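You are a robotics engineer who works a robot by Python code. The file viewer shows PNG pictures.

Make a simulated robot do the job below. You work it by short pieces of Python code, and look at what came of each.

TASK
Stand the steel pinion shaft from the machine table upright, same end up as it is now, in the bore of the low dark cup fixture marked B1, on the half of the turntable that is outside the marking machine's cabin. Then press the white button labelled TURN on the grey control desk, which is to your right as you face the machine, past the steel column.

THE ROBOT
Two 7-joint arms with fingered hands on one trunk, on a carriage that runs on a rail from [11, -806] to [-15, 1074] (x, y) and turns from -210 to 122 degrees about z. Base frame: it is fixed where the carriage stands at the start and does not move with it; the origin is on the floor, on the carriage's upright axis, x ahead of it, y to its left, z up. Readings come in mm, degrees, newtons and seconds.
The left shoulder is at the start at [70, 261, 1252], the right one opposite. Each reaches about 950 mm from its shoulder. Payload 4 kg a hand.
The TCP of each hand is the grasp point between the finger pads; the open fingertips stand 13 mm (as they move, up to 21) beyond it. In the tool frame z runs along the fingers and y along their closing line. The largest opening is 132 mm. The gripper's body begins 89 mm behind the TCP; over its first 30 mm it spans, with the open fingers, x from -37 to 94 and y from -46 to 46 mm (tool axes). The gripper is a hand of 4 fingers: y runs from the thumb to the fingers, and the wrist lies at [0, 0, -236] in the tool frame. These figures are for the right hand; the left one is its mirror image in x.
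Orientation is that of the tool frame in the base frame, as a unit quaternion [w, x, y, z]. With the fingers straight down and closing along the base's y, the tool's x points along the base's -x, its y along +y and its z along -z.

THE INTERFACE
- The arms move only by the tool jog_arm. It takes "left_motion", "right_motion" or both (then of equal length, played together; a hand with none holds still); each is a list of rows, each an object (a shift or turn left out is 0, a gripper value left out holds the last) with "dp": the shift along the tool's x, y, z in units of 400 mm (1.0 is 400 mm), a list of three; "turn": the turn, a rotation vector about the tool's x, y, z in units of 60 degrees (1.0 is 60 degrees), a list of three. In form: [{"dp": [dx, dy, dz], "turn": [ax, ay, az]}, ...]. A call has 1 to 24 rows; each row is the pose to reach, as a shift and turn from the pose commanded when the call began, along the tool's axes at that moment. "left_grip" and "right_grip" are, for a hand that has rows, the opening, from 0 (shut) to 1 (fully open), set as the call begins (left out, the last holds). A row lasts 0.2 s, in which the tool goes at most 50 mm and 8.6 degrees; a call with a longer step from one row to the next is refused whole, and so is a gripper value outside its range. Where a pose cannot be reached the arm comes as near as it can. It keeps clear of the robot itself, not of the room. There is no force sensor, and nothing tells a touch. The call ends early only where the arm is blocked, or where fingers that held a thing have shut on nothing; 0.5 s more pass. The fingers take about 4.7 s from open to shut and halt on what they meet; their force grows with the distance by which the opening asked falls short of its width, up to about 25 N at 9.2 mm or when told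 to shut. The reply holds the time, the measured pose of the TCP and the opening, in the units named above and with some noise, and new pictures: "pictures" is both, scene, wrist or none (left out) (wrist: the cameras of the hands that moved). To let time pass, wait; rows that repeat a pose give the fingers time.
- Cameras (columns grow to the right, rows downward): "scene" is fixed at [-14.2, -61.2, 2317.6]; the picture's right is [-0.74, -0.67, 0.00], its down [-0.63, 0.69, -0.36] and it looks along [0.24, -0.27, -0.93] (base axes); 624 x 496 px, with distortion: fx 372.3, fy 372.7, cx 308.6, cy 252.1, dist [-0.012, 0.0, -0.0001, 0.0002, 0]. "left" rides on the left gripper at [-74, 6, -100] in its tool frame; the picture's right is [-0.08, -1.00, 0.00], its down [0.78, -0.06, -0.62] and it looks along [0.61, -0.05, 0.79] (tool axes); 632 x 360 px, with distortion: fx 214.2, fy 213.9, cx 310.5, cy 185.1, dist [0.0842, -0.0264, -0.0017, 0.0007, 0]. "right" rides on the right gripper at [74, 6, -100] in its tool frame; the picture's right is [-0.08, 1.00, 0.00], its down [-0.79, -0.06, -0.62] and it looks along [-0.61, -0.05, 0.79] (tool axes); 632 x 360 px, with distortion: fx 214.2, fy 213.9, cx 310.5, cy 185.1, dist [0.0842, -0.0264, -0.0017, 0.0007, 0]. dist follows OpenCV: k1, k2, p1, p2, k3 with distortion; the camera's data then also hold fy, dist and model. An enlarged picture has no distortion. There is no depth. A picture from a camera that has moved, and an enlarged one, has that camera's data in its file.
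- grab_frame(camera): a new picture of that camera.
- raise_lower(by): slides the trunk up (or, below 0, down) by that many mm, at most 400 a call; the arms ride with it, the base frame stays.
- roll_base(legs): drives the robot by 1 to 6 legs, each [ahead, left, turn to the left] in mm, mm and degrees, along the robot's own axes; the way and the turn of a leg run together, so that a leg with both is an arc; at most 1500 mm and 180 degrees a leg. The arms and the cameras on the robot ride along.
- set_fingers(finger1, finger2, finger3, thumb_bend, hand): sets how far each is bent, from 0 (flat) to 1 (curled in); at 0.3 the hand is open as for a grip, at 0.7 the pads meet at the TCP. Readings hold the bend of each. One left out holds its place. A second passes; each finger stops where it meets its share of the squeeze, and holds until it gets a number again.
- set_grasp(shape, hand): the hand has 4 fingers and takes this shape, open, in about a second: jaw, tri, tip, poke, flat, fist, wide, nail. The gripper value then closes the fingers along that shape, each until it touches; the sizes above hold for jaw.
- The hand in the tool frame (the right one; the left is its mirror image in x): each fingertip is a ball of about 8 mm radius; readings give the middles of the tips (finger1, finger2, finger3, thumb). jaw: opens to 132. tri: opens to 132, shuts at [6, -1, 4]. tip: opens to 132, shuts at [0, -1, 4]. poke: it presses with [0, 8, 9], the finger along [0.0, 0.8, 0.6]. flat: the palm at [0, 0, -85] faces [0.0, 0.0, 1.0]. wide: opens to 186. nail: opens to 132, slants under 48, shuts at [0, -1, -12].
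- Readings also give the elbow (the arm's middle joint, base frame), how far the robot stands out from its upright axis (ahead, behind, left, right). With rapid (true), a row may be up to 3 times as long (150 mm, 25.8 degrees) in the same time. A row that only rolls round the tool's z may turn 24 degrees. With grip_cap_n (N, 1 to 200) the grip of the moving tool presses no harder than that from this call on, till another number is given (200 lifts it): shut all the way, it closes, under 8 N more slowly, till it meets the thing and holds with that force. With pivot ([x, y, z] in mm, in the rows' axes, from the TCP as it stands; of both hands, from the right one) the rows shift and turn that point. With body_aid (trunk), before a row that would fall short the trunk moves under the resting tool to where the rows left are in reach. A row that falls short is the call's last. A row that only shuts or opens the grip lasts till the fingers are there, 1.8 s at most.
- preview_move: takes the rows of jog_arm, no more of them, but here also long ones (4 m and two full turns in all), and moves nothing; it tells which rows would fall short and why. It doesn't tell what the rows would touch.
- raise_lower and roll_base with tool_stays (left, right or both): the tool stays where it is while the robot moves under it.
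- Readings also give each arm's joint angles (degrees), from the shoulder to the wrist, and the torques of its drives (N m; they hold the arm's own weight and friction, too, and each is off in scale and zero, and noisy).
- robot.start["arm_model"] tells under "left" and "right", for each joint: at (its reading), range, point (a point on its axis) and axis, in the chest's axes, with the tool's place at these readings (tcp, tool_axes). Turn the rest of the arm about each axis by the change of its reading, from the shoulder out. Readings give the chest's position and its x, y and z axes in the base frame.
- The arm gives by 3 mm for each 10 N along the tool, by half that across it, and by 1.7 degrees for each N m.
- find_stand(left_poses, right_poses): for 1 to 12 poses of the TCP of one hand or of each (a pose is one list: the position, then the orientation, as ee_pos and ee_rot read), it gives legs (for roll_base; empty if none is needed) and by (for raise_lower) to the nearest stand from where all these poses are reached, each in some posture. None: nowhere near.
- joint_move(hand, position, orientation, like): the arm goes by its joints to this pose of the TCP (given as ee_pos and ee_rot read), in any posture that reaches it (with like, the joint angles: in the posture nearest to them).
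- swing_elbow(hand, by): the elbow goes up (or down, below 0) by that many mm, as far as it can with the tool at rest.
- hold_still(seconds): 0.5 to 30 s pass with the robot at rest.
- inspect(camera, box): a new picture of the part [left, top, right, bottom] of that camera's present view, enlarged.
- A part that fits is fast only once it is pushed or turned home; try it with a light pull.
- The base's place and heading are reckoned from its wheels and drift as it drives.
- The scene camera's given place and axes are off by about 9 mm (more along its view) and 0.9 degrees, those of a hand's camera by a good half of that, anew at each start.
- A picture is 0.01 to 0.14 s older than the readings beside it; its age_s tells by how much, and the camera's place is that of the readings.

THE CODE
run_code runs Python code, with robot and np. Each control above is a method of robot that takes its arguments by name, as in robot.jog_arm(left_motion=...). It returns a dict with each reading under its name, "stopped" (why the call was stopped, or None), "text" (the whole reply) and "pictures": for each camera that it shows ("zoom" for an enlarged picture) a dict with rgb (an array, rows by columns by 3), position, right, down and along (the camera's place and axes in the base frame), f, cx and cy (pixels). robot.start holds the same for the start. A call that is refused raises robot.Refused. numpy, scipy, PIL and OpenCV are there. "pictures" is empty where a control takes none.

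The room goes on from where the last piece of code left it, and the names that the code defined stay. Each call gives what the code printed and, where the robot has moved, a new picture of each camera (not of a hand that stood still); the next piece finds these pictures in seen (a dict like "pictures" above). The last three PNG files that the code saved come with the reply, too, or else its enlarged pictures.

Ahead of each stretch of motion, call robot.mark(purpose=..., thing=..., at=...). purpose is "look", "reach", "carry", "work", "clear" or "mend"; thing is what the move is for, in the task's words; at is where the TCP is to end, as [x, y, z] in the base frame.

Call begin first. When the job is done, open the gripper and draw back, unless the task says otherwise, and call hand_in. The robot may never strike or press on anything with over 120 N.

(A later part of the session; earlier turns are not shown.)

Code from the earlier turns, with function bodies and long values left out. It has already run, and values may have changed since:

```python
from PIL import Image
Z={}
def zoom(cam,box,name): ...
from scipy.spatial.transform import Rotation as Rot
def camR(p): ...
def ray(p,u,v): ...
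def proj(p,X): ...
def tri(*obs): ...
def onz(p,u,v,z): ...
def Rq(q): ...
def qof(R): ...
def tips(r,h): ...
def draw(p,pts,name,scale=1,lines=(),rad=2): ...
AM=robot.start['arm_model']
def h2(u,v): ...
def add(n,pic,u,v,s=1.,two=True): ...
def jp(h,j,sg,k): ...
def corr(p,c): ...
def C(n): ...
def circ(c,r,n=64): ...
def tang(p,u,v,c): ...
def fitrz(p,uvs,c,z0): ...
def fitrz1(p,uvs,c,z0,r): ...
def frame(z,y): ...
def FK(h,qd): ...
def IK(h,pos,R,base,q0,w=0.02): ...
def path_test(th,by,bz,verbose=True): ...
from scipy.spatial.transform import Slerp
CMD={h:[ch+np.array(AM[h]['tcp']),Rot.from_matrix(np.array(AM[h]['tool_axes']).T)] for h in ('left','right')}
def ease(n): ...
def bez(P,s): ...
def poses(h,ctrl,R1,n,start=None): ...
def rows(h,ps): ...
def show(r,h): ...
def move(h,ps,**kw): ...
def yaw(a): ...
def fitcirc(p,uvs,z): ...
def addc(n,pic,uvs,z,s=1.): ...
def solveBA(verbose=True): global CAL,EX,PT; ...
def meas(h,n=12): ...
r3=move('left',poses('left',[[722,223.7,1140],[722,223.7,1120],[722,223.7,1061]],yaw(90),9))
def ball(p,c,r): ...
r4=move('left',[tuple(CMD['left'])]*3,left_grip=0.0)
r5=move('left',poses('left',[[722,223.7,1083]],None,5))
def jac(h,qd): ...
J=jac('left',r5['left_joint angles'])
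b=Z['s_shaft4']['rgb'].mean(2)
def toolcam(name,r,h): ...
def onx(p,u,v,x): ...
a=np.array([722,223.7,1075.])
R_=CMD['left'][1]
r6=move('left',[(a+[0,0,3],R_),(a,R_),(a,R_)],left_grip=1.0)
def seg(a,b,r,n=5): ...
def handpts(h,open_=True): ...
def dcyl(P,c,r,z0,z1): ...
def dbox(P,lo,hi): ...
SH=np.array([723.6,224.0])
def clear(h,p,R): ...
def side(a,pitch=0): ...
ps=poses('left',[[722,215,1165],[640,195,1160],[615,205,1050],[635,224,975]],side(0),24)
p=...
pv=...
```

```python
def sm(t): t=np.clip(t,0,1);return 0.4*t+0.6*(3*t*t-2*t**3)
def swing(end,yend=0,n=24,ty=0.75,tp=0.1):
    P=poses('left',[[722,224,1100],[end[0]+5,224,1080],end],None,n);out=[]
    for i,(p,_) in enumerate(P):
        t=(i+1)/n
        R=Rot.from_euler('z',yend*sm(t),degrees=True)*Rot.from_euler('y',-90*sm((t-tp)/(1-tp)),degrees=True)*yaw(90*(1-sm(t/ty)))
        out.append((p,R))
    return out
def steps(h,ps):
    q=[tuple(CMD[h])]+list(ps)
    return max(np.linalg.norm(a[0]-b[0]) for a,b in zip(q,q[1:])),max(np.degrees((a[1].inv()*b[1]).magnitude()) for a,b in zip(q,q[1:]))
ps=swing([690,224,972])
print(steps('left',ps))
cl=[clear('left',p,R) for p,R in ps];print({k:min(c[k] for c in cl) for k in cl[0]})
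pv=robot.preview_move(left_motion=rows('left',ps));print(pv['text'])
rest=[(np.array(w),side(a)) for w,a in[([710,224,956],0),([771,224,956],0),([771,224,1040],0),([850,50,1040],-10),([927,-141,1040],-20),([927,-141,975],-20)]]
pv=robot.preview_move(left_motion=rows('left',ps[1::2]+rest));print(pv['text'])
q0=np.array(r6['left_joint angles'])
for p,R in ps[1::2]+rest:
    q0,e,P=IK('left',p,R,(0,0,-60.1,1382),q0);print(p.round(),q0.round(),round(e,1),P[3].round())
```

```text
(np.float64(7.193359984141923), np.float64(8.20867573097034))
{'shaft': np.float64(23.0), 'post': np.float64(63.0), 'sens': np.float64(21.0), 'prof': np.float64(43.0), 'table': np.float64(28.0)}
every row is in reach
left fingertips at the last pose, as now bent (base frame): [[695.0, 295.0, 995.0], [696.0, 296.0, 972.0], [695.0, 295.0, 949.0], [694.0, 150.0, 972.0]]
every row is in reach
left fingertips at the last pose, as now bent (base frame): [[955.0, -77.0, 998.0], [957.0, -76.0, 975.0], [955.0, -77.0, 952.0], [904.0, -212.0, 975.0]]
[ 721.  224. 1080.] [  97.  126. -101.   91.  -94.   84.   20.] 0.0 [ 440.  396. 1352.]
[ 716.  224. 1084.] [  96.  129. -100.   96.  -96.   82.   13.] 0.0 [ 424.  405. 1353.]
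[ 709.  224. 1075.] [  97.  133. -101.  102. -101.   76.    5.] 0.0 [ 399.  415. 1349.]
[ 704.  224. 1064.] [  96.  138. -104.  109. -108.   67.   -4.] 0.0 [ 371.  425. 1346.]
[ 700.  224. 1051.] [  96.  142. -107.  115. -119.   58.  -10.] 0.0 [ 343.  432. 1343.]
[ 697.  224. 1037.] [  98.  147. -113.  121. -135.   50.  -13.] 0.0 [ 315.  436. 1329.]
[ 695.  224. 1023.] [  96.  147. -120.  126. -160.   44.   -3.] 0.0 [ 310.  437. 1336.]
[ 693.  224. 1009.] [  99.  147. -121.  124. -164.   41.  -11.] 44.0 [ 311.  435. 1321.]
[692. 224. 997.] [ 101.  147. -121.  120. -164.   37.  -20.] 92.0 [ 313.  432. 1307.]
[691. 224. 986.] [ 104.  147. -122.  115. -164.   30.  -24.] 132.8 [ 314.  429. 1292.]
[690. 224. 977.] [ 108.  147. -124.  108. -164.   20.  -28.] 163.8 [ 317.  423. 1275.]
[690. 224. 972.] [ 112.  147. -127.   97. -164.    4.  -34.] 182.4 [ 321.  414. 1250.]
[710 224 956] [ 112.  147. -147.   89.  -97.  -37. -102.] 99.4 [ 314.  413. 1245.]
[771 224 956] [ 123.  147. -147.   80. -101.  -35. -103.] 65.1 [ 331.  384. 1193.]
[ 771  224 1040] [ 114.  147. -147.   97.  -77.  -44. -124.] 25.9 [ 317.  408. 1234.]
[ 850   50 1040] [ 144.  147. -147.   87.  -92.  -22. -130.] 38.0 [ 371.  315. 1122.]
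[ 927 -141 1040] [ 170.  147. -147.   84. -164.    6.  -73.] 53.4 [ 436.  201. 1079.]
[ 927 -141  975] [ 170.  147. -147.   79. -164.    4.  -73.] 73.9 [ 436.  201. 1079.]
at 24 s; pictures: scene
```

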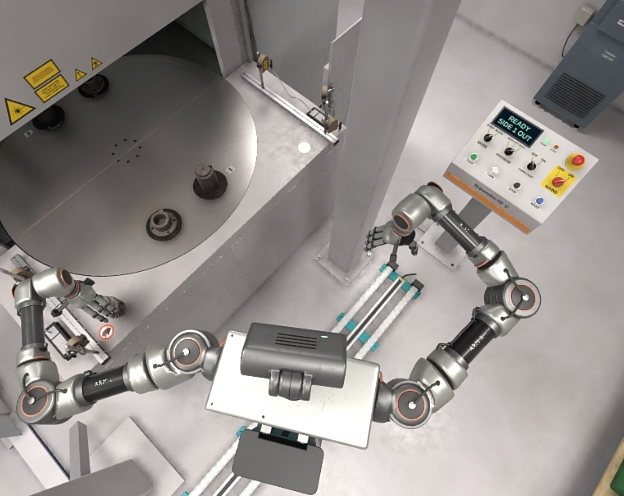

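```python
def IKs(h,pos,R,base,n=40,seed=0):
    rg=np.array(AM[h]['range']);rs=np.random.RandomState(seed);out=[]
    for i in range(n):
        q,e,P=IK(h,pos,R,base,rs.uniform(rg[:,0],rg[:,1]),w=0.003)
        if e<.5: out.append((q,P[3]))
    return sorted(out,key=lambda a:(a[0][1]>90,a[0][5]>0,a[0][0]))
B=(0,0,-60.1,1382)
for p,R in [ps[17],ps[23],rest[1],rest[5]]:
    print(p)
    for q,E in IKs('left',p,R,B,30): print('    ',q.round(),E.round())
```

```text
[691.63 224.   996.62]
     [ -66.   19.   30.  112.  -57.  -36. -154.] [ 224.  402. 1216.]
     [ -64.   16.   32.  113.  -56.  -33. -158.] [ 211.  393. 1202.]
     [-40.  -6.  48. 119. -17. -23. 135.] [ 135.  256. 1083.]
     [-33. -10.  54. 122.  -2. -26. 114.] [ 132.  213. 1062.]
     [-25. -14.  62. 125.  13. -31.  93.] [ 139.  160. 1041.]
     [  9. -15.  95. 129.  35. -57.  48.] [ 232.  -14. 1019.]
     [ 50.  11. 129. 128.  27. -92.   4.] [ 476. -112. 1136.]
     [129.  82. 121. 117. -30. -97. -82.] [ 600.  228. 1387.]
     [147.  83. 105. 116. -32. -96. -85.] [ 592.  243. 1389.]
     [-66.  17.  48. 127. 160.  36.  -9.] [ 219.  404. 1220.]
     [-63.  14.  50. 126. 164.  33. -16.] [ 204.  394. 1205.]
     [ -49.    0.   61.  119. -164.   23.  -62.] [ 151.  321. 1128.]
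     [ -34.   -9.   72.  114. -133.   25. -109.] [ 136.  226. 1066.]
     [  13.  -13.  113.  113. -125.   59. -159.] [ 249.  -18. 1019.]
     [  48.   10.  147.  115. -142.   90.  166.] [ 460. -108. 1120.]
     [132.  81. 138. 127. 158.  98.  78.] [ 605.  216. 1390.]
     [149.  82. 123. 127. 157.  97.  76.] [ 598.  232. 1394.]
     [159.  83. 114. 127. 156.  96.  74.] [ 594.  239. 1395.]
     [-25.  96. -82. 116. -32. -95. -86.] [ 589.  248. 1390.]
     [-25.  96. -82. 116. -32. -95. -86.] [ 589.  248. 1390.]
     [  21.   97. -124.  116.  -36.  -92.  -91.] [ 573.  275. 1392.]
     [ 10.  97. -94. 128. 154.  94.  71.] [ 583.  260. 1398.]
[690. 224. 972.]
     [ -64.   36.   10.   94.  -80.  -68. -119.] [ 326.  401. 1222.]
     [ -64.   35.   10.   94.  -80.  -68. -119.] [ 323.  401. 1221.]
     [ -51.   73.  -42.   98.  -44. -106.  -99.] [ 523.  318. 1285.]
     [ -47.    2.   46.   96. -124.  -26. -108.] [ 164.  309. 1112.]
     [ -39.   -7.   61.  103. -164.  -12.  -75.] [ 137.  254. 1081.]
     [-34. -11.  64. 115. 131.  -2. -16.] [ 124.  216. 1066.]
     [-27. -15.  63. 117.  74.  -2.  33.] [ 123.  168. 1049.]
     [  -4.   80. -100.  100.  -30. -115.  -88.] [ 568.  260. 1285.]
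     [  -2.   80. -102.  100.  -30. -115.  -87.] [ 569.  259. 1285.]
     [ 24. -11. 120. 117.  72. -62.   6.] [ 290.  -71. 1037.]
     [ 47.  16. 147. 115.  54. -98. -11.] [ 484.  -83. 1123.]
     [-53.   7.  36. 117. 100.  35.  27.] [ 179.  344. 1141.]
     [-24. -15.  59. 108.   8.   8.  95.] [ 130.  149. 1041.]
     [-24. -16.  59. 107.   4.   8.  98.] [ 131.  147. 1040.]
     [-18. -17.  67. 100. -28.  15. 128.] [ 142.  116. 1031.]
     [-14. -17.  72.  98. -41.  19. 138.] [ 149.   97. 1026.]
     [-11.  81. -75. 113. 144. 115.  69.] [ 570.  259. 1291.]
     [ 155.  101.  104.   99.  -35. -112.  -92.] [ 555.  280. 1286.]
     [ 170.  100.   87.  100.  -31. -114.  -89.] [ 564.  266. 1285.]
     [132. 103. 147. 114. 136. 109.  62.] [ 543.  299. 1294.]
     [147. 101. 129. 114. 140. 112.  65.] [ 557.  279. 1293.]
     [150. 100. 126. 113. 140. 113.  66.] [ 559.  277. 1293.]
[771 224 956]
     [ -57.   44.    7.   83.  -74.  -65. -114.] [ 387.  377. 1211.]
     [ -55.   38.   14.   82.  -80.  -59. -116.] [ 358.  377. 1192.]
     [ -48.   23.   31.   82.  -99.  -40. -116.] [ 286.  350. 1137.]
     [-47.  73. -38.  86. -43. -93. -97.] [ 529.  309. 1279.]
     [ -40.   12.   47.   84. -124.  -24. -106.] [ 241.  304. 1091.]
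     [ -32.    4.   61.   91. -164.  -11.  -76.] [ 217.  256. 1061.]
     [-28.   0.  64. 103. 133.  -1. -17.] [ 205.  226. 1047.]
     [-18.  -5.  66. 105.  70.  -5.  35.] [ 205.  155. 1022.]
     [   1.   80.  -99.   88.  -29. -101.  -86.] [ 573.  253. 1288.]
     [   1.   80. -100.   88.  -29. -101.  -86.] [ 573.  253. 1288.]
     [ 24.  -3. 114. 105.  67. -56.   3.] [ 341.  -48. 1036.]
     [ 52.  27. 147. 102.  42. -95. -23.] [ 541.  -48. 1164.]
     [-43.  13.  41. 106. 104.  27.  25.] [ 238.  317. 1103.]
     [-17.  -5.  60.  96.   9.   7.  93.] [ 210.  150. 1021.]
     [-17.  -5.  60.  96.   8.   7.  94.] [ 210.  150. 1020.]
     [-12.  -6.  67.  88. -29.  14. 127.] [ 222.  119. 1014.]
     [ -8.  -6.  72.  86. -42.  18. 137.] [ 229.  102. 1011.]
     [ -1.  81. -81. 101. 148. 102.  72.] [ 578.  247. 1294.]
     [159. 101. 107.  87. -33. -99. -90.] [ 560.  273. 1286.]
     [139. 103. 147. 102. 141.  97.  65.] [ 551.  287. 1292.]
     [152. 100. 131. 101. 144.  99.  68.] [ 563.  271. 1293.]
     [155. 100. 127. 101. 144. 100.  69.] [ 566.  268. 1293.]
[ 927 -141  975]
     [   2.   45.  -13.   58.  -85.  -37. -126.] [ 505.  165. 1115.]
     [   2.   28.   21.   60. -126.  -17. -116.] [ 443.  127. 1060.]
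     [   2.   28.   23.   60. -128.  -16. -115.] [ 441.  125. 1059.]
     [   2.   47.  -17.   58.  -82.  -39. -126.] [ 511.  166. 1121.]
     [   3.   49.  -21.   58.  -79.  -41. -125.] [ 519.  168. 1129.]
     [   4.   22.   35.   66. -164.   -7.  -91.] [ 420.  104. 1045.]
     [  4.  20.  38.  74. 160.  -0. -57.] [ 411.   98. 1040.]
     [  11.   57.  -46.   59.  -63.  -51. -121.] [ 554.  164. 1170.]
     [16.  5. 45. 79. 44. -7. 38.] [ 372.   -9. 1033.]
     [ 18.   3.  51.  80.  54. -12.  24.] [ 369.  -25. 1037.]
     [  25.   62.  -74.   60.  -51.  -59. -115.] [ 581.  147. 1205.]
     [ 32.  -2.  73.  81.  60. -30.  -1.] [ 377.  -98. 1069.]
     [ 33.  -2.  75.  81.  60. -31.  -3.] [ 379. -106. 1074.]
     [  49.   63. -114.   62.  -37.  -67. -106.] [ 607.  111. 1245.]
     [ 74.  19. 143.  75.  25. -74. -52.] [ 547. -142. 1265.]
     [ 76.  23. 147.  75.  22. -75. -55.] [ 559. -129. 1275.]
     [ -1.  33.  13.  81. 120.  24.   3.] [ 455.  154. 1074.]
     [  5.  55. -24.  80. 128.  49.  27.] [ 544.  177. 1163.]
     [  9.  58. -32.  80. 130.  52.  31.] [ 557.  173. 1178.]
     [15.  7. 40. 71.  7.  3. 79.] [ 376.   -2. 1034.]
     [15.  7. 40. 71.  5.  3. 80.] [ 376.   -3. 1034.]
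     [ 19.   5.  48.  63. -36.  12. 114.] [ 379.  -27. 1040.]
     [ 21.   4.  53.  61. -48.  15. 122.] [ 379.  -39. 1044.]
     [ 26.  64. -61.  79. 137.  61.  40.] [ 589.  148. 1221.]
     [ 28.  65. -65.  79. 138.  62.  41.] [ 592.  145. 1224.]
at 24 s; pictures: none, as the robot has not moved
```

```python
for th,bz in[(-25,1382),(-35,1382),(-25,1232),(-15,1202)]:
    print(th,bz);q0=np.array(r6['left_joint angles'])
    for s in np.linspace(0,1,12): q0,e,P=IK('left',CMD['left'][0],CMD['left'][1],(0,0,-60+(th+60)*s,1382),q0)
    for s in np.linspace(0,1,5): q0,e,P=IK('left',CMD['left'][0],CMD['left'][1],(0,0,th,1382+(bz-1382)*s),q0)
    for i,(p,R) in enumerate(ps+rest):
        q0,e,P=IK('left',p,R,(0,0,th,bz),q0)
        if i%4==3 or i>23 or i==0:print('  ',p.round(),q0.round(),round(e,1),P[3].round())
```

```text
-25 1382
   [ 722.  224. 1077.] [  95.   66. -109.   76.  -84.   77.   31.] 0.0 [ 473.  431. 1387.]
   [ 716.  224. 1084.] [  96.   69. -109.   82.  -88.   75.   23.] 0.0 [ 463.  444. 1390.]
   [ 704.  224. 1064.] [  96.   75. -110.   97. -105.   64.   13.] 0.0 [ 435.  475. 1385.]
   [ 697.  224. 1037.] [  93.   79. -114.  113. -138.   56.   15.] 0.0 [ 418.  490. 1375.]
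   [ 693.  224. 1009.] [  -2.   -6.   42.  118. -164.   56. -105.] 0.1 [ 176.  185. 1009.]
   [691. 224. 986.] [ -14.    0.   32.  107. -155.   18. -108.] 0.0 [ 125.  250. 1014.]
   [690. 224. 972.] [ -16.    6.   25.   97. -155.   -6. -103.] 0.0 [ 128.  288. 1020.]
   [710 224 956] [ -13.    8.   24.   91. -156.   -8. -102.] 0.0 [ 150.  290. 1018.]
   [771 224 956] [  -5.   12.   22.   82. -157.   -8. -100.] 0.0 [ 211.  289. 1019.]
   [ 771  224 1040] [  -4.    9.   28.   97. -156.    7. -104.] 0.0 [ 203.  272. 1015.]
   [ 850   50 1040] [  14.    6.   15.   79. -162.    4. -105.] 0.0 [ 300.  202. 1030.]
   [ 927 -141 1040] [  42.    5.   -2.   36. -164.  -12. -101.] 0.0 [ 433.  118. 1128.]
   [ 927 -141  975] [  52.    5.  -11.    7. -164.  -30.  -92.] 12.1 [ 467.   96. 1178.]
-35 1382
   [ 722.  224. 1077.] [  98.   84. -110.   84.  -88.   78.   32.] 0.0 [ 475.  435. 1381.]
   [ 716.  224. 1084.] [  99.   87. -109.   89.  -91.   77.   23.] 0.0 [ 462.  447. 1380.]
   [ 704.  224. 1064.] [  98.   93. -110.  104. -108.   66.   12.] 0.0 [ 428.  475. 1372.]
   [ 697.  224. 1037.] [  94.   97. -115.  118. -140.   56.   12.] 0.0 [ 408.  489. 1368.]
   [ 693.  224. 1009.] [ 148.  147. -146.  123. -164.   52.  -50.] 16.9 [ 220.  431. 1111.]
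   [691. 224. 986.] [ 143.  147. -146.  112. -164.   22.  -57.] 75.3 [ 199.  445. 1125.]
   [690. 224. 972.] [ 143.  147. -147.  103. -164.    2.  -60.] 106.8 [ 198.  445. 1125.]
   [710 224 956] [ 145.  147. -147.  101. -164.    3.  -61.] 105.9 [ 205.  440. 1120.]
   [771 224 956] [ 152.  147. -147.   96. -164.    5.  -64.] 95.7 [ 235.  419. 1102.]
   [ 771  224 1040] [ 155.  147. -146.  101. -164.   10.  -65.] 68.4 [ 248.  411. 1096.]
   [ 850   50 1040] [ 167.  147. -147.  106. -144.   29.  -88.] 162.2 [ 295.  377. 1081.]
   [ 927 -141 1040] [ 170.  147. -147.  109. -128.   38. -103.] 325.2 [ 310.  367. 1079.]
   [ 927 -141  975] [ 170.  147. -147.  105. -125.   40. -107.] 350.7 [ 310.  367. 1079.]
-25 1232
   [ 722.  224. 1077.] [ 109.   66. -105.   76.  -83.   95.   31.] 0.0 [ 467.  434. 1283.]
   [ 716.  224. 1084.] [ 111.   69. -104.   81.  -86.   94.   21.] 0.0 [ 457.  446. 1282.]
   [ 704.  224. 1064.] [ 111.   77. -104.   98.  -98.   83.    8.] 0.0 [ 423.  483. 1266.]
   [ 697.  224. 1037.] [ 110.   85. -107.  117. -120.   72.   -2.] 0.0 [ 387.  514. 1245.]
   [ 693.  224. 1009.] [ 103.   87. -113.  131. -157.   68.    2.] 0.0 [ 374.  522. 1231.]
   [691. 224. 986.] [  -5.   -1.   39.  129. -161.   47. -103.] 0.0 [172. 225. 859.]
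   [690. 224. 972.] [ -12.    1.   34.  121. -157.   23. -104.] 0.0 [137. 252. 863.]
   [710 224 956] [ -10.    3.   33.  116. -158.   20. -103.] 0.0 [153. 256. 862.]
   [771 224 956] [  -2.    7.   32.  107. -159.   19. -103.] 0.0 [213. 257. 864.]
   [ 771  224 1040] [   4.    7.   35.  117. -161.   35. -103.] 0.0 [247. 241. 867.]
   [ 850   50 1040] [  21.   -2.   25.   99. -164.   29. -115.] 0.0 [318. 138. 894.]
   [ 927 -141 1040] [  41.   -4.   15.   63. -164.   14. -119.] 0.0 [405.  76. 969.]
   [ 927 -141  975] [  39.    1.    7.   54. -161.    3. -113.] 0.0 [412. 104. 963.]
-15 1202
   [ 722.  224. 1077.] [ 108.   48. -104.   64.  -79.   95.   27.] 0.0 [ 453.  416. 1279.]
   [ 716.  224. 1084.] [ 109.   51. -103.   69.  -81.   93.   18.] 0.0 [ 443.  430. 1281.]
   [ 704.  224. 1064.] [ 110.   59. -103.   89.  -93.   81.    6.] 0.0 [ 413.  475. 1271.]
   [ 697.  224. 1037.] [ 110.   67. -106.  108. -115.   69.   -2.] 0.0 [ 382.  510. 1254.]
   [ 693.  224. 1009.] [ 105.   69. -111.  124. -150.   67.    3.] 0.0 [ 373.  521. 1232.]
   [691. 224. 986.] [ 122.   41. -147.  127. -164.   82.   39.] 47.4 [ 448.  391. 1333.]
   [690. 224. 972.] [ 113.   28. -147.  123. -164.  100.   52.] 82.4 [ 487.  305. 1308.]
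   [710 224 956] [ 111.   27. -147.  118. -164.   97.   51.] 86.6 [ 491.  300. 1297.]
   [771 224 956] [ 111.   28. -147.  106. -164.   84.   48.] 87.0 [ 490.  305. 1296.]
   [ 771  224 1040] [ 123.   36. -147.  114. -164.   79.   40.] 67.9 [ 454.  358. 1352.]
   [ 850   50 1040] [ 115.   14. -147.   91. -164.   66.   48.] 42.8 [ 484.  214. 1334.]
   [ 927 -141 1040] [ 100.   -6. -147.   48. -164.   40.   46.] 22.2 [ 476.   85. 1242.]
   [ 927 -141  975] [  91.   -9. -147.   36. -164.   38.   44.] 34.0 [ 469.   68. 1182.]
at 24 s; pictures: none, as the robot has not moved
```

```python
def rod(a,t):
    K=np.array([[0,-a[2],a[1]],[a[2],0,-a[0]],[-a[1],a[0],0]]);return np.eye(3)+np.sin(t)*K+(1-np.cos(t))*K@K
MM={h:(np.array(AM[h]['point']),np.array([np.array(a)/np.linalg.norm(a) for a in AM[h]['axis']]),np.array(AM[h]['at']),np.array(AM[h]['range'])) for h in AM}
def FKJ(h,q):
    Pp,A,at,_=MM[h];R=np.eye(3);t=np.zeros(3);P=np.zeros((7,3));W=np.zeros((7,3))
    for j in range(7):
        P[j]=R@Pp[j]+t;W[j]=R@A[j];Rj=rod(A[j],np.radians(q[j]-at[j]));t=t+R@(Pp[j]-Rj@Pp[j]);R=R@Rj
    p=R@np.array(AM[h]['tcp'])+t
    return p,R@np.array(AM[h]['tool_axes']).T,np.vstack([np.cross(W,p-P).T,300*W.T]),P
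def newton(h,q,pc,Rc,it=6):
    q=q.copy()
    for _ in range(it):
        p,R,J,P=FKJ(h,q);E=Rc@R.T;e=np.r_[pc-p,150*np.array([E[2,1]-E[1,2],E[0,2]-E[2,0],E[1,0]-E[0,1]])]
        if np.linalg.norm(e)<.3:return q,J,P
        q+=np.degrees(J.T@np.linalg.solve(J@J.T+1e-1*np.eye(6),e))
    return None,None,None
def inlim(h,q): rg=MM[h][3];return q is not None and (q>=rg[:,0]).all() and (q<=rg[:,1]).all()
def expand(h,q,pc,Rc):
    out=[]
    for sg in(1,-1):
        c=q.copy();J=FKJ(h,c)[2];v0=sg*np.linalg.svd(J)[2][-1];L=[]
        for k in range(200):
            v=np.linalg.svd(J)[2][-1];v*=np.sign(v@v0);v0=v
            c,J,P=newton(h,c+6*v,pc,Rc)
            if not inlim(h,c):break
            L.append(c)
        out.append(L)
    return out[1][::-1]+[q]+out[0]
def tochest(p,R,base):
    Bm=Rot.from_euler('z',base[2],degrees=True);return Bm.inv().apply(np.array(p)-[base[0],base[1],base[3]]),(Bm.inv()*R).as_matrix()
def elb(h,q,base): return Rot.from_euler('z',base[2],degrees=True).apply(FKJ(h,q)[3][3])+[base[0],base[1],base[3]]
def trace(h,q0,seq,every=2):
    comps=[[np.array(q0,float)]]
    for i,(p,R,base) in enumerate(seq):
        pc,Rc=tochest(p,R,base);new=[]
        for comp in comps:
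            for q in comp:
                c=newton(h,q,pc,Rc)[0]
                if inlim(h,c) and np.abs(c-q).max()<40 and not any(np.linalg.norm(np.array(n)-c,axis=1).min()<8 for n in new): new.append(expand(h,c,pc,Rc))
        comps=new
        if i%every==every-1 or not comps:
            print(i+1,np.round(p))
            for c in comps: print('    ',len(c),c[0].round(),elb(h,c[0],base).round(),'..',c[-1].round(),elb(h,c[-1],base).round())
        if not comps:break
    return comps
c=trace('left',r6['left_joint angles'],[(p,R,B) for p,R in ps])
```

```text
2 [ 721.  224. 1080.]
     61 [ 139.  134. -103.   93. -123.  114.   10.] [ 435.  344. 1198.] .. [-66. 145. -76. 115.  82.  57. -90.] [ 599.  -45. 1494.]
4 [ 716.  224. 1084.]
     64 [ -64.  146.  -76.  119.   88.   55. -105.] [ 595.  -47. 1503.] .. [ 140.  137. -101.   98. -126.  114.    0.] [ 421.  343. 1183.]
6 [ 709.  224. 1075.]
     95 [ 143.  145. -113.  123.   52. -113. -171.] [ 386.  330. 1145.] .. [ 145.  144.  -99.  105. -132.  113.  -14.] [ 395.  328. 1147.]
     21 [  -9.  135.  -70.  123.  129.   -3. -172.] [ 533.  170. 1619.] .. [ -62.  146.  -72.  125.  101.   51. -129.] [ 593.  -42. 1513.]
8 [ 704.  224. 1064.]
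     75 [ 128.  146. -102.  110. -124.   93.  -17.] [ 351.  381. 1195.] .. [ 116.  144. -114.  130.   55.  -85. -170.] [ 343.  408. 1245.]
     7 [ -41.  140.  -67.  130.  126.   33. -171.] [ 580.   43. 1575.] .. [ -64.  146.  -66.  130.  120.   53. -156.] [ 597.  -45. 1498.]
10 [ 700.  224. 1051.]
     31 [ 110.  147. -107.  116. -122.   68.  -18.] [ 322.  422. 1274.] .. [   7.  128.  -76.  122. -162.   19.   85.] [ 523.  239. 1589.]
     52 [ 101.  146. -121.  133.   41.  -63. -171.] [ 321.  431. 1309.] .. [-62. 140. -73. 115. -62. -55.  17.] [ 608.   -7. 1499.]
12 [ 697.  224. 1037.]
     17 [  98.  147. -113.  121. -135.   50.  -13.] [ 314.  436. 1328.] .. [  43.  127.  -98.  126. -162.   35.   52.] [ 467.  348. 1523.]
     43 [  95.  146. -132.  132.   16.  -49. -165.] [ 312.  437. 1337.] .. [-63. 134. -70. 121. -45. -65. -13.] [ 619.   25. 1480.]
14 [ 695.  224. 1023.]
     2 [  95.  146. -120.  126. -161.   44.   -1.] [ 315.  437. 1343.] .. [  92.  144. -120.  126. -163.   43.    3.] [ 327.  437. 1357.]
     40 [  95.  147. -143.  127.  -14.  -44. -155.] [ 305.  437. 1331.] .. [-65. 126. -64. 124. -33. -78. -38.] [ 629.   69. 1451.]
16 [ 693.  224. 1009.]
     29 [  63.  117. -147.  119.  -42.  -66. -105.] [ 481.  368. 1429.] .. [-64. 114. -57. 122. -27. -90. -61.] [ 626.  140. 1421.]
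18 [692. 224. 997.]
     25 [-63. 100. -49. 117. -28. -99. -79.] [ 607.  212. 1384.] .. [  44.   99. -143.  115.  -38.  -90.  -94.] [ 561.  293. 1393.]
20 [691. 224. 986.]
     26 [  39.   88. -145.  110.  -31. -105.  -87.] [ 583.  256. 1343.] .. [ -65.   87.  -38.  110.  -34. -103.  -91.] [ 572.  274. 1344.]
22 [690. 224. 977.]
     27 [  33.   81. -143.  105.  -25. -114.  -82.] [ 588.  233. 1304.] .. [ -65.   74.  -28.  102.  -45. -101. -101.] [ 521.  327. 1307.]
24 [690. 224. 972.]
     52 [  -5.   80. -100.  100.  -30. -115.  -88.] [ 567.  261. 1285.] .. [ -39.   -7.   61.  102. -163.  -12.  -76.] [ 137.  255. 1082.]
at 24 s; pictures: none, as the robot has not moved
```

```python
for th,bz in[(-30,1382),(-25,1282)]:
    print('=====',th,bz);q0=np.array(r6['left_joint angles'])
    for s in np.linspace(0,1,12): q0,e,P=IK('left',CMD['left'][0],CMD['left'][1],(0,0,-60+(th+60)*s,1382+(bz-1382)*s),q0)
    r_=[(np.array(a[0])+(np.array(b[0])-a[0])*s,Slerp([0,1],Rot.concatenate([a[1],b[1]]))(s)) for a,b in zip([ps[-1]]+rest,rest) for s in(1/3,2/3,1)]
    c=trace('left',q0,[(p,R,(0,0,th,bz)) for p,R in ps+r_],every=3)
```

```text
===== -30 1382
3 [ 720.  224. 1084.]
     34 [  27.   54.    1.   85. -128.  113.   15.] [ 451.  390. 1202.] .. [ 123.   71. -146.   83.  -76.   67.   24.] [ 478.  425. 1437.]
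6 [ 709.  224. 1075.]
     39 [  17.   47.   15.   97. -139.  113.   -4.] [ 417.  381. 1153.] .. [ 126.   77. -144.   93.  -90.   63.   18.] [ 455.  453. 1422.]
9 [ 702.  224. 1058.]
     49 [  11.   26.   34.  112. -162.  112.  -41.] [ 358.  299. 1065.] .. [ 127.   83. -144.  104. -111.   58.   13.] [ 432.  476. 1400.]
12 [ 697.  224. 1037.]
     53 [   0.   18.   38.  120. -163.   92.  -61.] [ 280.  294. 1034.] .. [ 124.   86. -147.  116. -139.   55.   17.] [ 422.  485. 1386.]
15 [ 694.  224. 1016.]
===== -25 1282
3 [ 720.  224. 1084.]
     26 [ 130.   61. -144.   79.  -69.   75.   22.] [ 459.  425. 1388.] .. [  57.   60.  -30.   80. -114.  114.   21.] [ 473.  413. 1193.]
6 [ 709.  224. 1075.]
     31 [  42.   57.  -11.   92. -124.  115.    6.] [ 451.  418. 1146.] .. [ 135.   67. -145.   90.  -80.   70.   15.] [ 438.  453. 1379.]
9 [ 702.  224. 1058.]
     38 [  25.   47.   10.  107. -141.  114.  -20.] [ 413.  398. 1068.] .. [ 137.   73. -145.  103.  -99.   64.    9.] [ 416.  482. 1356.]
12 [ 697.  224. 1037.]
     47 [  15.   25.   29.  123. -162.  108.  -58.] [347. 314. 969.] .. [ 135.   80. -143.  116. -124.   61.    7.] [ 399.  503. 1325.]
15 [ 694.  224. 1016.]
     48 [  -1.   24.   29.  128. -163.   82.  -67.] [265. 350. 949.] .. [ 127.   80. -145.  127. -155.   63.   14.] [ 401.  502. 1311.]
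17 [ 692.  224. 1003.]
at 24 s; pictures: none, as the robot has not moved
```

```python
def swing2(ctrl,n=24,ty=0.75,tp=0.1,dip=0):
    P=poses('left',ctrl,None,n);out=[]
    for i,(p,_) in enumerate(P):
        t=(i+1)/n
        R=Rot.from_euler('z',dip*np.sin(np.pi*t)**2,degrees=True)*Rot.from_euler('y',-90*sm((t-tp)/(1-tp)),degrees=True)*yaw(90*(1-sm(t/ty))-dip*np.sin(np.pi*t)**2*(1-t))
        out.append((p,R))
    return out
cand={}
for nm,ctrl,dip in[('a',[[730,220,1170],[715,212,1150],[680,215,1000]],0),('b',[[730,220,1170],[715,205,1150],[680,215,1000]],-20),('c',[[725,220,1130],[700,212,1120],[675,215,985]],0),('d',[[725,220,1130],[700,200,1120],[675,215,985]],-20)]:
    q=swing2(ctrl,dip=dip);cand[nm]=q
    cl=[clear('left',p,R) for p,R in q];print(nm,steps('left',q),{k:float(min(c[k] for c in cl)) for k in cl[0]})
    print(robot.preview_move(left_motion=rows('left',q))['text'].split('\n')[0])
pv=robot.preview_move(left_motion=rows('left',q));print(pv.keys())
c=trace('left',r6['left_joint angles'],[(p,R,B) for p,R in cand['d']])
```

```text
a (np.float64(11.000413852144973), np.float64(8.20867573097034)) {'shaft': 28.0, 'post': 71.0, 'sens': 30.0, 'prof': 63.0, 'table': 57.0}
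every row is in reach
b (np.float64(11.041854266423348), np.float64(9.190947883752187)) {'shaft': 20.0, 'post': 69.0, 'sens': 33.0, 'prof': 63.0, 'table': 57.0}
every row is in reach
c (np.float64(9.083146596886131), np.float64(8.20867573097034)) {'shaft': 29.0, 'post': 70.0, 'sens': 30.0, 'prof': 56.0, 'table': 42.0}
every row is in reach
d (np.float64(9.17304627263299), np.float64(9.190947883752187)) {'shaft': 18.0, 'post': 69.0, 'sens': 33.0, 'prof': 56.0, 'table': 42.0}
every row is in reach
dict_keys(['stopped', 'text', 'every row is in reach', 'left fingertips at the last pose, as now bent (base frame)', 'pictures'])
2 [ 722.  223. 1082.]
     61 [ 139.  134. -103.   93. -124.  114.   10.] [ 436.  344. 1198.] .. [-66. 146. -76. 115.  82.  57. -90.] [ 599.  -46. 1494.]
4 [ 722.  222. 1093.]
     63 [ -63.  147.  -77.  118.   86.   55. -104.] [ 593.  -47. 1509.] .. [ 141.  136. -101.   97. -126.  115.   -0.] [ 429.  341. 1188.]
6 [ 718.  218. 1105.]
     66 [ -53.  147.  -77.  124.   92.   48. -127.] [ 579.  -23. 1555.] .. [ 141.  139.  -98.  103. -126.  112.  -13.] [ 411.  344. 1177.]
8 [ 707.  212. 1099.]
     9 [ -23.  141.  -75.  130.  113.   24. -171.] [ 542.  101. 1627.] .. [ -56.  146.  -74.  131.  110.   54. -156.] [ 585.  -30. 1541.]
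     75 [ 143.  147.  -96.  110. -127.  108.  -30.] [ 374.  334. 1144.] .. [ 103.  141. -106.  130.   67.  -76. -172.] [ 352.  425. 1311.]
10 [ 700.  210. 1083.]
     52 [  76.  142. -112.  134.   51.  -39. -170.] [ 346.  429. 1439.] .. [ 103.  147. -103.  113. -107.   62.  -30.] [ 320.  431. 1308.]
12 [ 694.  209. 1066.]
     49 [  81.  146. -125.  132.   24.  -28. -170.] [ 313.  439. 1410.] .. [-63. 134. -76. 117. -59. -76.  -9.] [ 619.   29. 1482.]
     20 [  87.  147. -111.  116. -110.   32.  -36.] [ 311.  440. 1385.] .. [  45.  134.  -98.  124. -163.   16.   44.] [ 429.  361. 1545.]
14 [ 689.  210. 1048.]
     39 [  83.  147. -136.  123.  -27.  -20. -139.] [ 306.  440. 1395.] .. [-62. 124. -72. 119. -50. -85. -36.] [ 626.   86. 1461.]
     6 [  84.  147. -116.  121. -145.   19.  -14.] [ 312.  439. 1400.] .. [  76.  143. -115.  124. -162.   20.    9.] [ 341.  431. 1436.]
16 [ 685.  211. 1031.]
     37 [  88.  145. -143.  116.  -59.  -28. -121.] [ 309.  440. 1369.] .. [-66. 115. -62. 119. -41. -96. -56.] [ 627.  133. 1423.]
18 [ 681.  212. 1016.]
     26 [ -65.  104.  -53.  117.  -37. -102.  -75.] [ 613.  197. 1391.] .. [  47.  104. -146.  114.  -52.  -85.  -94.] [ 541.  315. 1415.]
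20 [ 678.  213. 1002.]
     25 [  39.   91. -146.  112.  -39. -105.  -89.] [ 578.  266. 1356.] .. [ -63.   91.  -44.  112.  -38. -106.  -88.] [ 582.  259. 1355.]
22 [676. 214. 992.]
     22 [  18.   84. -125.  108.  -31. -115.  -87.] [ 581.  250. 1314.] .. [ -64.   78.  -32.  106.  -44. -106.  -99.] [ 537.  313. 1317.]
24 [675. 215. 985.]
     14 [ -28.   79.  -73.  103.  -36. -115.  -94.] [ 555.  282. 1291.] .. [ -66.   63.  -17.  100.  -57.  -98. -110.] [ 469.  364. 1282.]
at 24 s; pictures: scene
```

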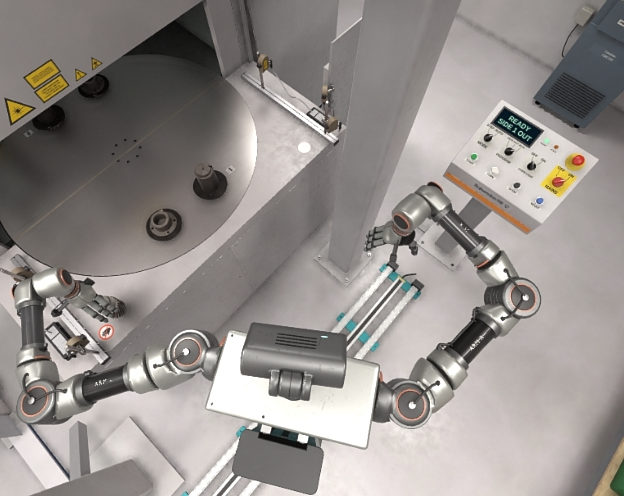

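```python
for nm,ctrl in[('e',[[724,220,1170],[720,215,1175],[705,215,1135]]),('f',[[724,220,1170],[740,215,1175],[735,215,1140]])]:
    q=swing2(ctrl);cand[nm]=q
    cl=[clear('left',p,R) for p,R in q];print(nm,steps('left',q),{k:float(min(c[k] for c in cl)) for k in cl[0]},[float(c['shaft']) for c in cl])
    print(robot.preview_move(left_motion=rows('left',q))['text'].split('\n')[0])
    print(robot.preview_move(left_motion=rows('left',q[1::2]+[(np.array([690,220,1050]),side(0)),(np.array([680,224,972]),side(0))]+rest))['text'].split('\n')[0])
c=trace('left',r6['left_joint angles'],[(p,R,B) for p,R in cand['f']]+[(np.array([735-5*k,215+k,1140-17*k]),side(0),B) for k in range(1,11)])
```

```text
e (np.float64(6.211704077007308), np.float64(8.20867573097034)) {'shaft': 35.0, 'post': 74.0, 'sens': 32.0, 'prof': 154.0, 'table': 153.0} [39.0, 39.0, 40.0, 40.0, 40.0, 39.0, 38.0, 37.0, 36.0, 36.0, 35.0, 35.0, 38.0, 42.0, 47.0, 53.0, 58.0, 57.0, 53.0, 50.0, 48.0, 46.0, 44.0, 43.0]
every row is in reach
left hand would fall short: row 14 (row 14: joint 3, 6 at its end (1 is at the shoulder); short by 80.0 mm and 0.0 degrees; another posture of the arm reaches the last pose; with body_aid the robot looks for a place from which the rows are in reach)
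f (np.float64(5.95580269235464), np.float64(8.20867573097034)) {'shaft': 33.0, 'post': 74.0, 'sens': 31.0, 'prof': 153.0, 'table': 153.0} [39.0, 39.0, 40.0, 40.0, 40.0, 39.0, 37.0, 36.0, 35.0, 34.0, 33.0, 33.0, 35.0, 39.0, 44.0, 50.0, 56.0, 61.0, 57.0, 53.0, 50.0, 47.0, 44.0, 42.0]
every row is in reach
left hand would fall short: row 13, 14 (row 13: joint 3, 6 at its end (1 is at the shoulder); short by 5.0 mm and 0.0 degrees; another posture of the arm reaches the last pose; with body_aid the robot looks for a place from which the rows are in reach)
2 [ 722.  224. 1080.]
     61 [ 139.  134. -103.   93. -124.  114.   10.] [ 435.  344. 1197.] .. [-66. 145. -76. 115.  82.  57. -90.] [ 599.  -44. 1493.]
4 [ 722.  223. 1086.]
     63 [ -62.  146.  -76.  118.   86.   53. -104.] [ 594.  -41. 1511.] .. [ 141.  136. -101.   97. -126.  114.    0.] [ 427.  341. 1186.]
6 [ 723.  223. 1095.]
     69 [ -58.  147.  -75.  123.   96.   50. -124.] [ 587.  -38. 1531.] .. [ 143.  140.  -99.  103. -129.  113.  -12.] [ 412.  337. 1169.]
8 [ 723.  222. 1106.]
     8 [ -23.  142.  -72.  128.  120.   18. -171.] [ 540.   96. 1630.] .. [ -49.  147.  -73.  129.  111.   43. -153.] [ 574.  -13. 1569.]
     83 [ 152.  146.  -95.  111. -139.  115.  -32.] [ 398.  303. 1124.] .. [ 116.  141. -108.  128.   60.  -90. -171.] [ 368.  404. 1255.]
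10 [ 724.  222. 1117.]
     75 [ 130.  146.  -96.  115. -126.   93.  -31.] [ 352.  377. 1189.] .. [  94.  142. -107.  134.   53.  -66. -171.] [ 344.  433. 1351.]
12 [ 725.  221. 1129.]
     27 [ 104.  147.  -97.  120. -122.   65.  -26.] [ 320.  431. 1309.] .. [  15.  138.  -77.  127. -162.   23.   70.] [ 469.  256. 1630.]
     47 [  87.  145. -112.  137.   35.  -54. -171.] [ 324.  438. 1386.] .. [-60. 146. -83. 120. -58. -65.   5.] [ 590.  -38. 1523.]
14 [ 727.  220. 1141.]
     15 [  88.  147.  -98.  126. -135.   48.  -16.] [ 314.  440. 1388.] .. [  40.  138.  -87.  131. -163.   37.   43.] [ 418.  346. 1578.]
     41 [  85.  147. -119.  137.   12.  -48. -168.] [ 309.  440. 1394.] .. [-64. 145. -82. 127. -44. -77. -14.] [ 599.  -36. 1503.]
16 [ 730.  219. 1152.]
     4 [  83.  147. -101.  133. -158.   45.   -4.] [ 314.  438. 1411.] .. [  73.  144.  -99.  134. -164.   45.   10.] [ 339.  427. 1458.]
     36 [  83.  147. -126.  135.  -13.  -45. -158.] [ 308.  440. 1402.] .. [-62. 141. -80. 131. -34. -87. -33.] [ 607.   -8. 1502.]
18 [ 734.  216. 1160.]
     35 [  83.  145. -131.  131.  -32.  -49. -149.] [ 315.  439. 1395.] .. [-65. 137. -76. 133. -24. -97. -43.] [ 616.    8. 1483.]
20 [ 736.  215. 1151.]
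     37 [  93.  147. -137.  126.  -46.  -51. -146.] [ 303.  439. 1344.] .. [ -63.  129.  -69.  131.  -17. -106.  -51.] [ 625.   54. 1468.]
22 [ 736.  215. 1144.]
     39 [  96.  146. -142.  121.  -58.  -55. -138.] [ 311.  436. 1327.] .. [ -66.  124.  -62.  129.  -12. -114.  -55.] [ 630.   80. 1444.]
24 [ 735.  215. 1140.]
     35 [ 100.  146. -144.  118.  -64.  -57. -135.] [ 310.  432. 1306.] .. [ -43.  111.  -71.  124.  -22. -115.  -74.] [ 612.  178. 1454.]
26 [ 725  217 1106]
     21 [  55.  108. -145.  116.  -46. -100. -103.] [ 525.  332. 1417.] .. [ -35.  103.  -74.  120.  -27. -115.  -81.] [ 601.  220. 1422.]
28 [ 715  219 1072]
     19 [  46.   98. -144.  114.  -39. -109.  -95.] [ 562.  291. 1388.] .. [ -33.   96.  -73.  115.  -30. -115.  -85.] [ 592.  243. 1386.]
30 [ 705  221 1038]
     26 [ -66.   90.  -38.  110.  -32. -114.  -89.] [ 580.  262. 1351.] .. [  40.   90. -144.  110.  -32. -114.  -89.] [ 581.  261. 1351.]
32 [ 695  223 1004]
     16 [ -64.   78.  -31.  103.  -43. -108.  -99.] [ 536.  314. 1316.] .. [  -7.   84.  -97.  105.  -31. -115.  -88.] [ 574.  263. 1316.]
34 [685 225 970]
     50 [ -40.   -7.   60.  102. -161.  -13.  -78.] [ 134.  257. 1084.] .. [ -10.   79.  -94.  100.  -31. -115.  -89.] [ 563.  266. 1282.]
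at 24 s; pictures: scene
```

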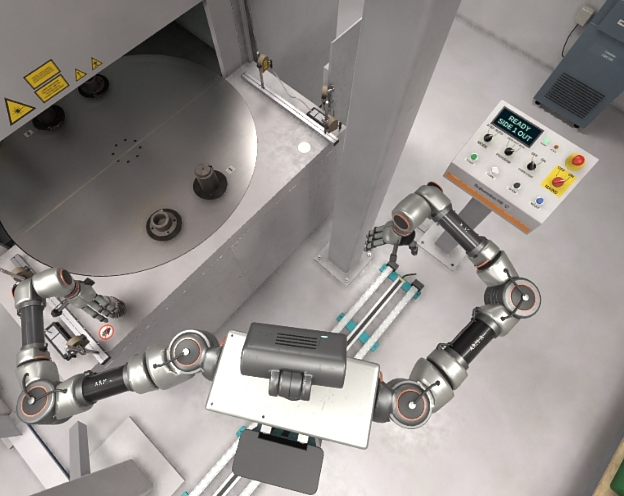

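```python
q=swing2([[724,220,1175],[740,218,1180],[730,222,1140]])
print(robot.preview_move(left_motion=rows('left',q))['text'].split('\n')[0])
pv=robot.preview_move(left_motion=rows('left',q))
if 'every row is in reach' in pv['text']:
    robot.mark(purpose='mend',thing='steel pinion shaft',at=[771,224,955])
    r7=move('left',q)
```

```text
every row is in reach
t 32.0 stopped None
  left ee_pos [730.7, 221.0, 1139.8]
  left ee_rot [0.708, 0.001, 0.707, -0.003]
  left width 131.7
  left bend [0.3, 0.3, 0.3, 0.3]
  left fingertips [[-23.0, 74.0, 4.9], [-0.1, 72.9, 4.9], [23.0, 74.9, 4.8], [-0.4, -74.8, 4.3]]
  left joint angles [14.6, 107.9, -113.7, 121.0, -38.5, -105.7, -91.9]
  left joint torques [0.33, 18.17, -0.87, -1.04, -0.35, -1.09, -0.09]
  left elbow [559.6, 280.7, 1462.9]
  cmd [ 730.  222. 1140.] tool z [100.    -0.57   0.14] base [-1.8, -1.1, -60.1] [0.3, -0.6, 1380.9]
at 32 s; pictures: scene, left
```

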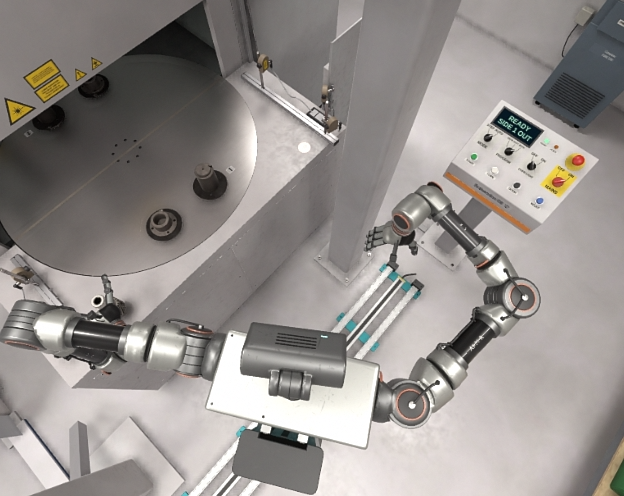

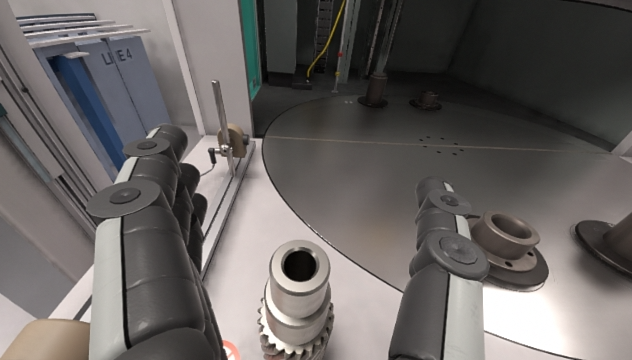

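```python
p=zoom('left',[245,232,355,294],'l_top7'); draw(p,[],'l_top7',2)
p=zoom('left',[450,205,570,295],'l_cup7'); draw(p,[],'l_cup7',2)
p=zoom('left',[390,116,490,174],'l_ctr7'); draw(p,[],'l_ctr7',2)
print((proj(C('l_ctr7'),[PT[f'c{i}'] for i in range(8)])+.5)*2-.5)
print((proj(C('l_cup7'),[PT[k] for k in ('h0','h1','h2','cup')])+.5)*2-.5)
```

```text
l_top7 (357, 632, 3) {'position': array([ 630.4,  227.7, 1212.9]), 'right': array([-0.01, -1.  ,  0.08]), 'down': array([-0.62, -0.06, -0.79]), 'along': array([ 0.79, -0.05, -0.61]), 'f': 1240.8, 'cx': 375.8, 'cy': -266.8, 'age_s': 0.028}
l_cup7 (357, 632, 3) {'position': array([ 630.4,  227.7, 1212.9]), 'right': array([-0.01, -1.  ,  0.08]), 'down': array([-0.62, -0.06, -0.79]), 'along': array([ 0.79, -0.05, -0.61]), 'f': 883.0, 'cx': -461.2, 'cy': -78.9, 'age_s': 0.028}
l_ctr7 (357, 632, 3) {'position': array([ 630.4,  227.7, 1212.9]), 'right': array([-0.01, -1.  ,  0.08]), 'down': array([-0.62, -0.06, -0.79]), 'along': array([ 0.79, -0.05, -0.61]), 'f': 1334.3, 'cx': -461.8, 'cy': 422.1, 'age_s': 0.028}
[[454.69 343.25]
 [616.48 416.57]
 [799.34 440.97]
 [879.3  399.16]
 [813.07 321.94]
 [655.79 256.72]
 [494.6  235.95]
 [410.36 269.4 ]]
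[[771.76 337.47]
 [614.31 419.25]
 [296.51 183.72]
 [633.22 120.13]]
at 32 s; pictures: l_top7.png, l_cup7.png, l_ctr7.png
```

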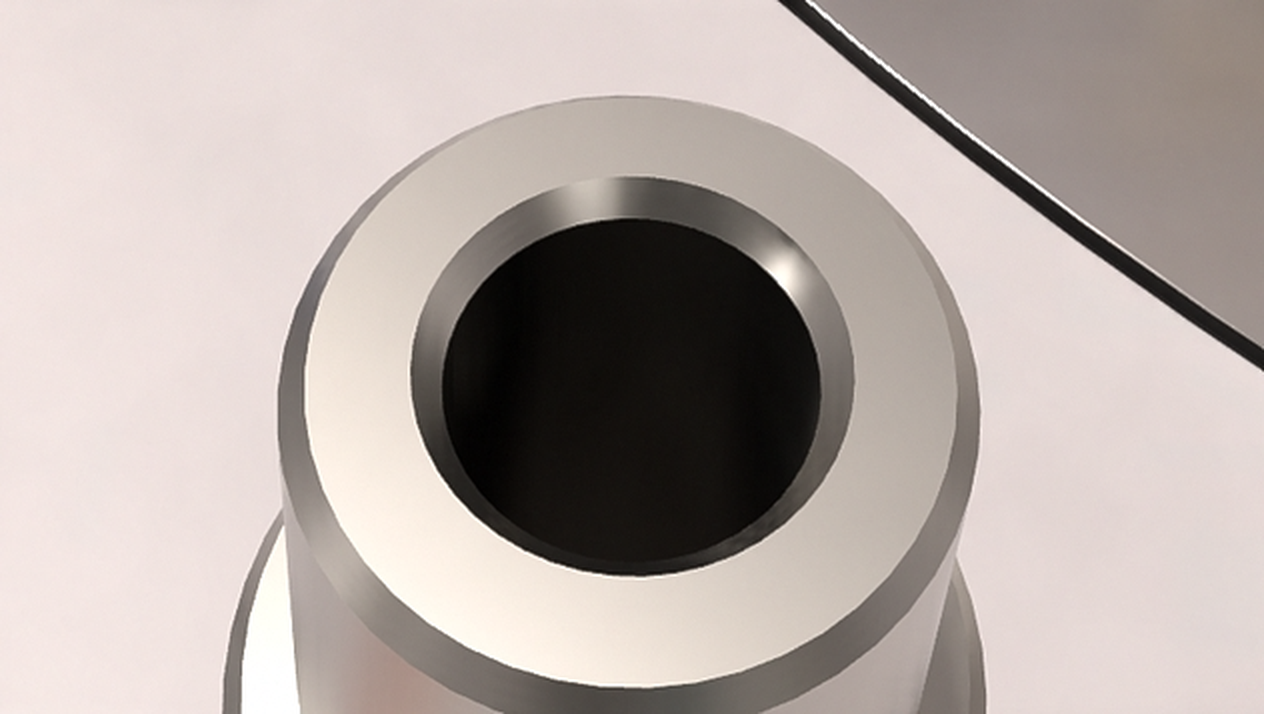

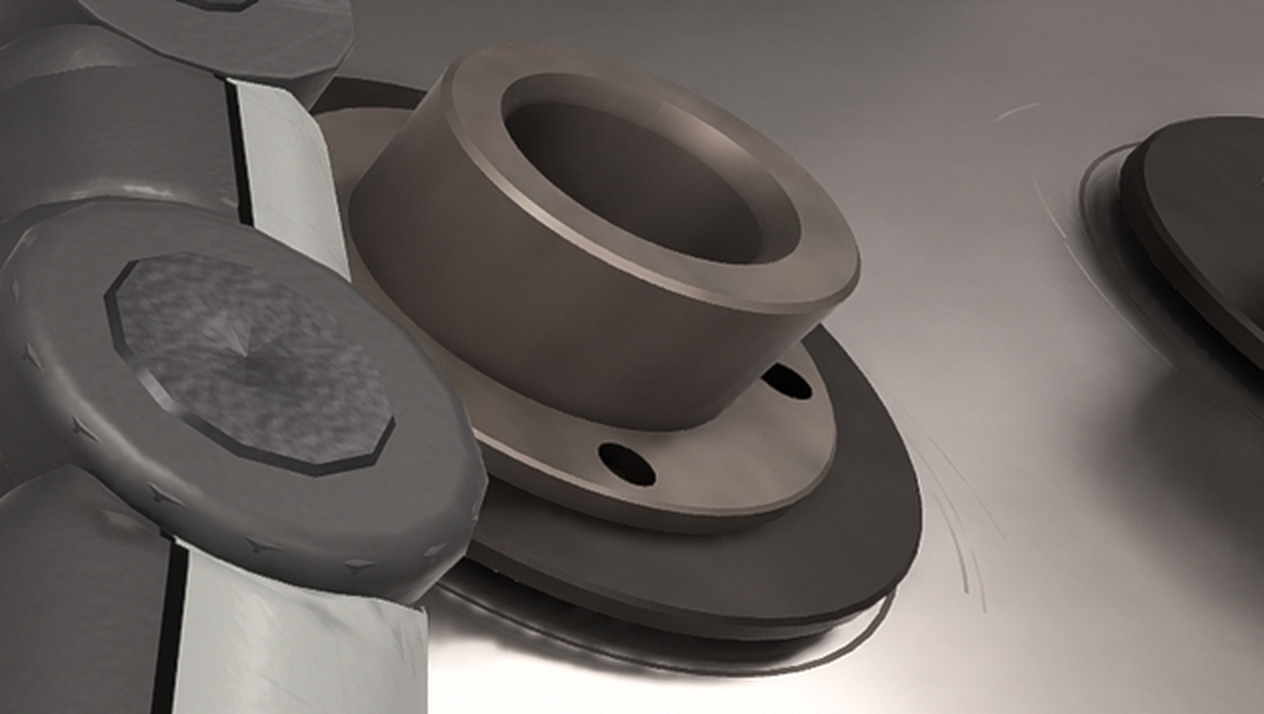

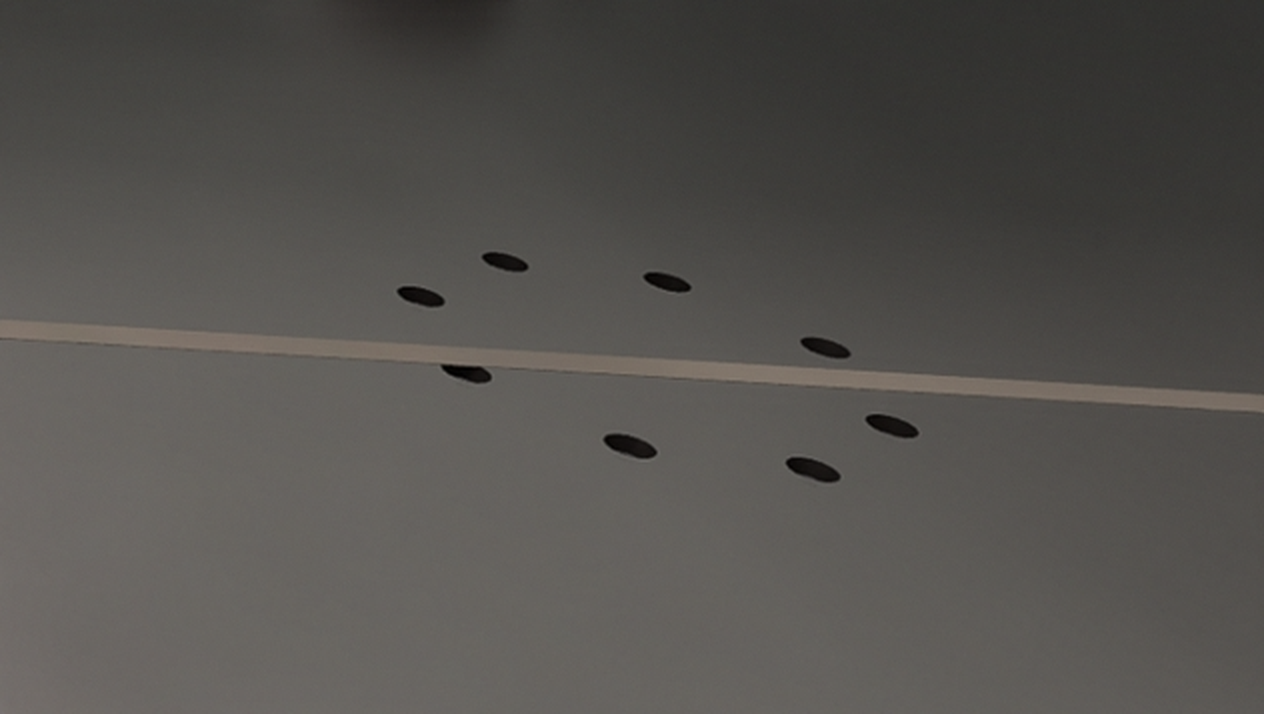

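```python
p=zoom('scene',[86,286,136,326],'s_shaft7'); draw(p,[],'s_shaft7',2)
```

```text
s_shaft7 (497, 624, 3) {'position': array([ -14.2,  -61.2, 2317.6]), 'right': array([-0.74, -0.67,  0.  ]), 'down': array([-0.63,  0.69, -0.36]), 'along': array([ 0.24, -0.27, -0.93]), 'f': 4584.6, 'cx': 2755.8, 'cy': -418.3, 'age_s': 0.015}
at 32 s; pictures: s_shaft7.png
```

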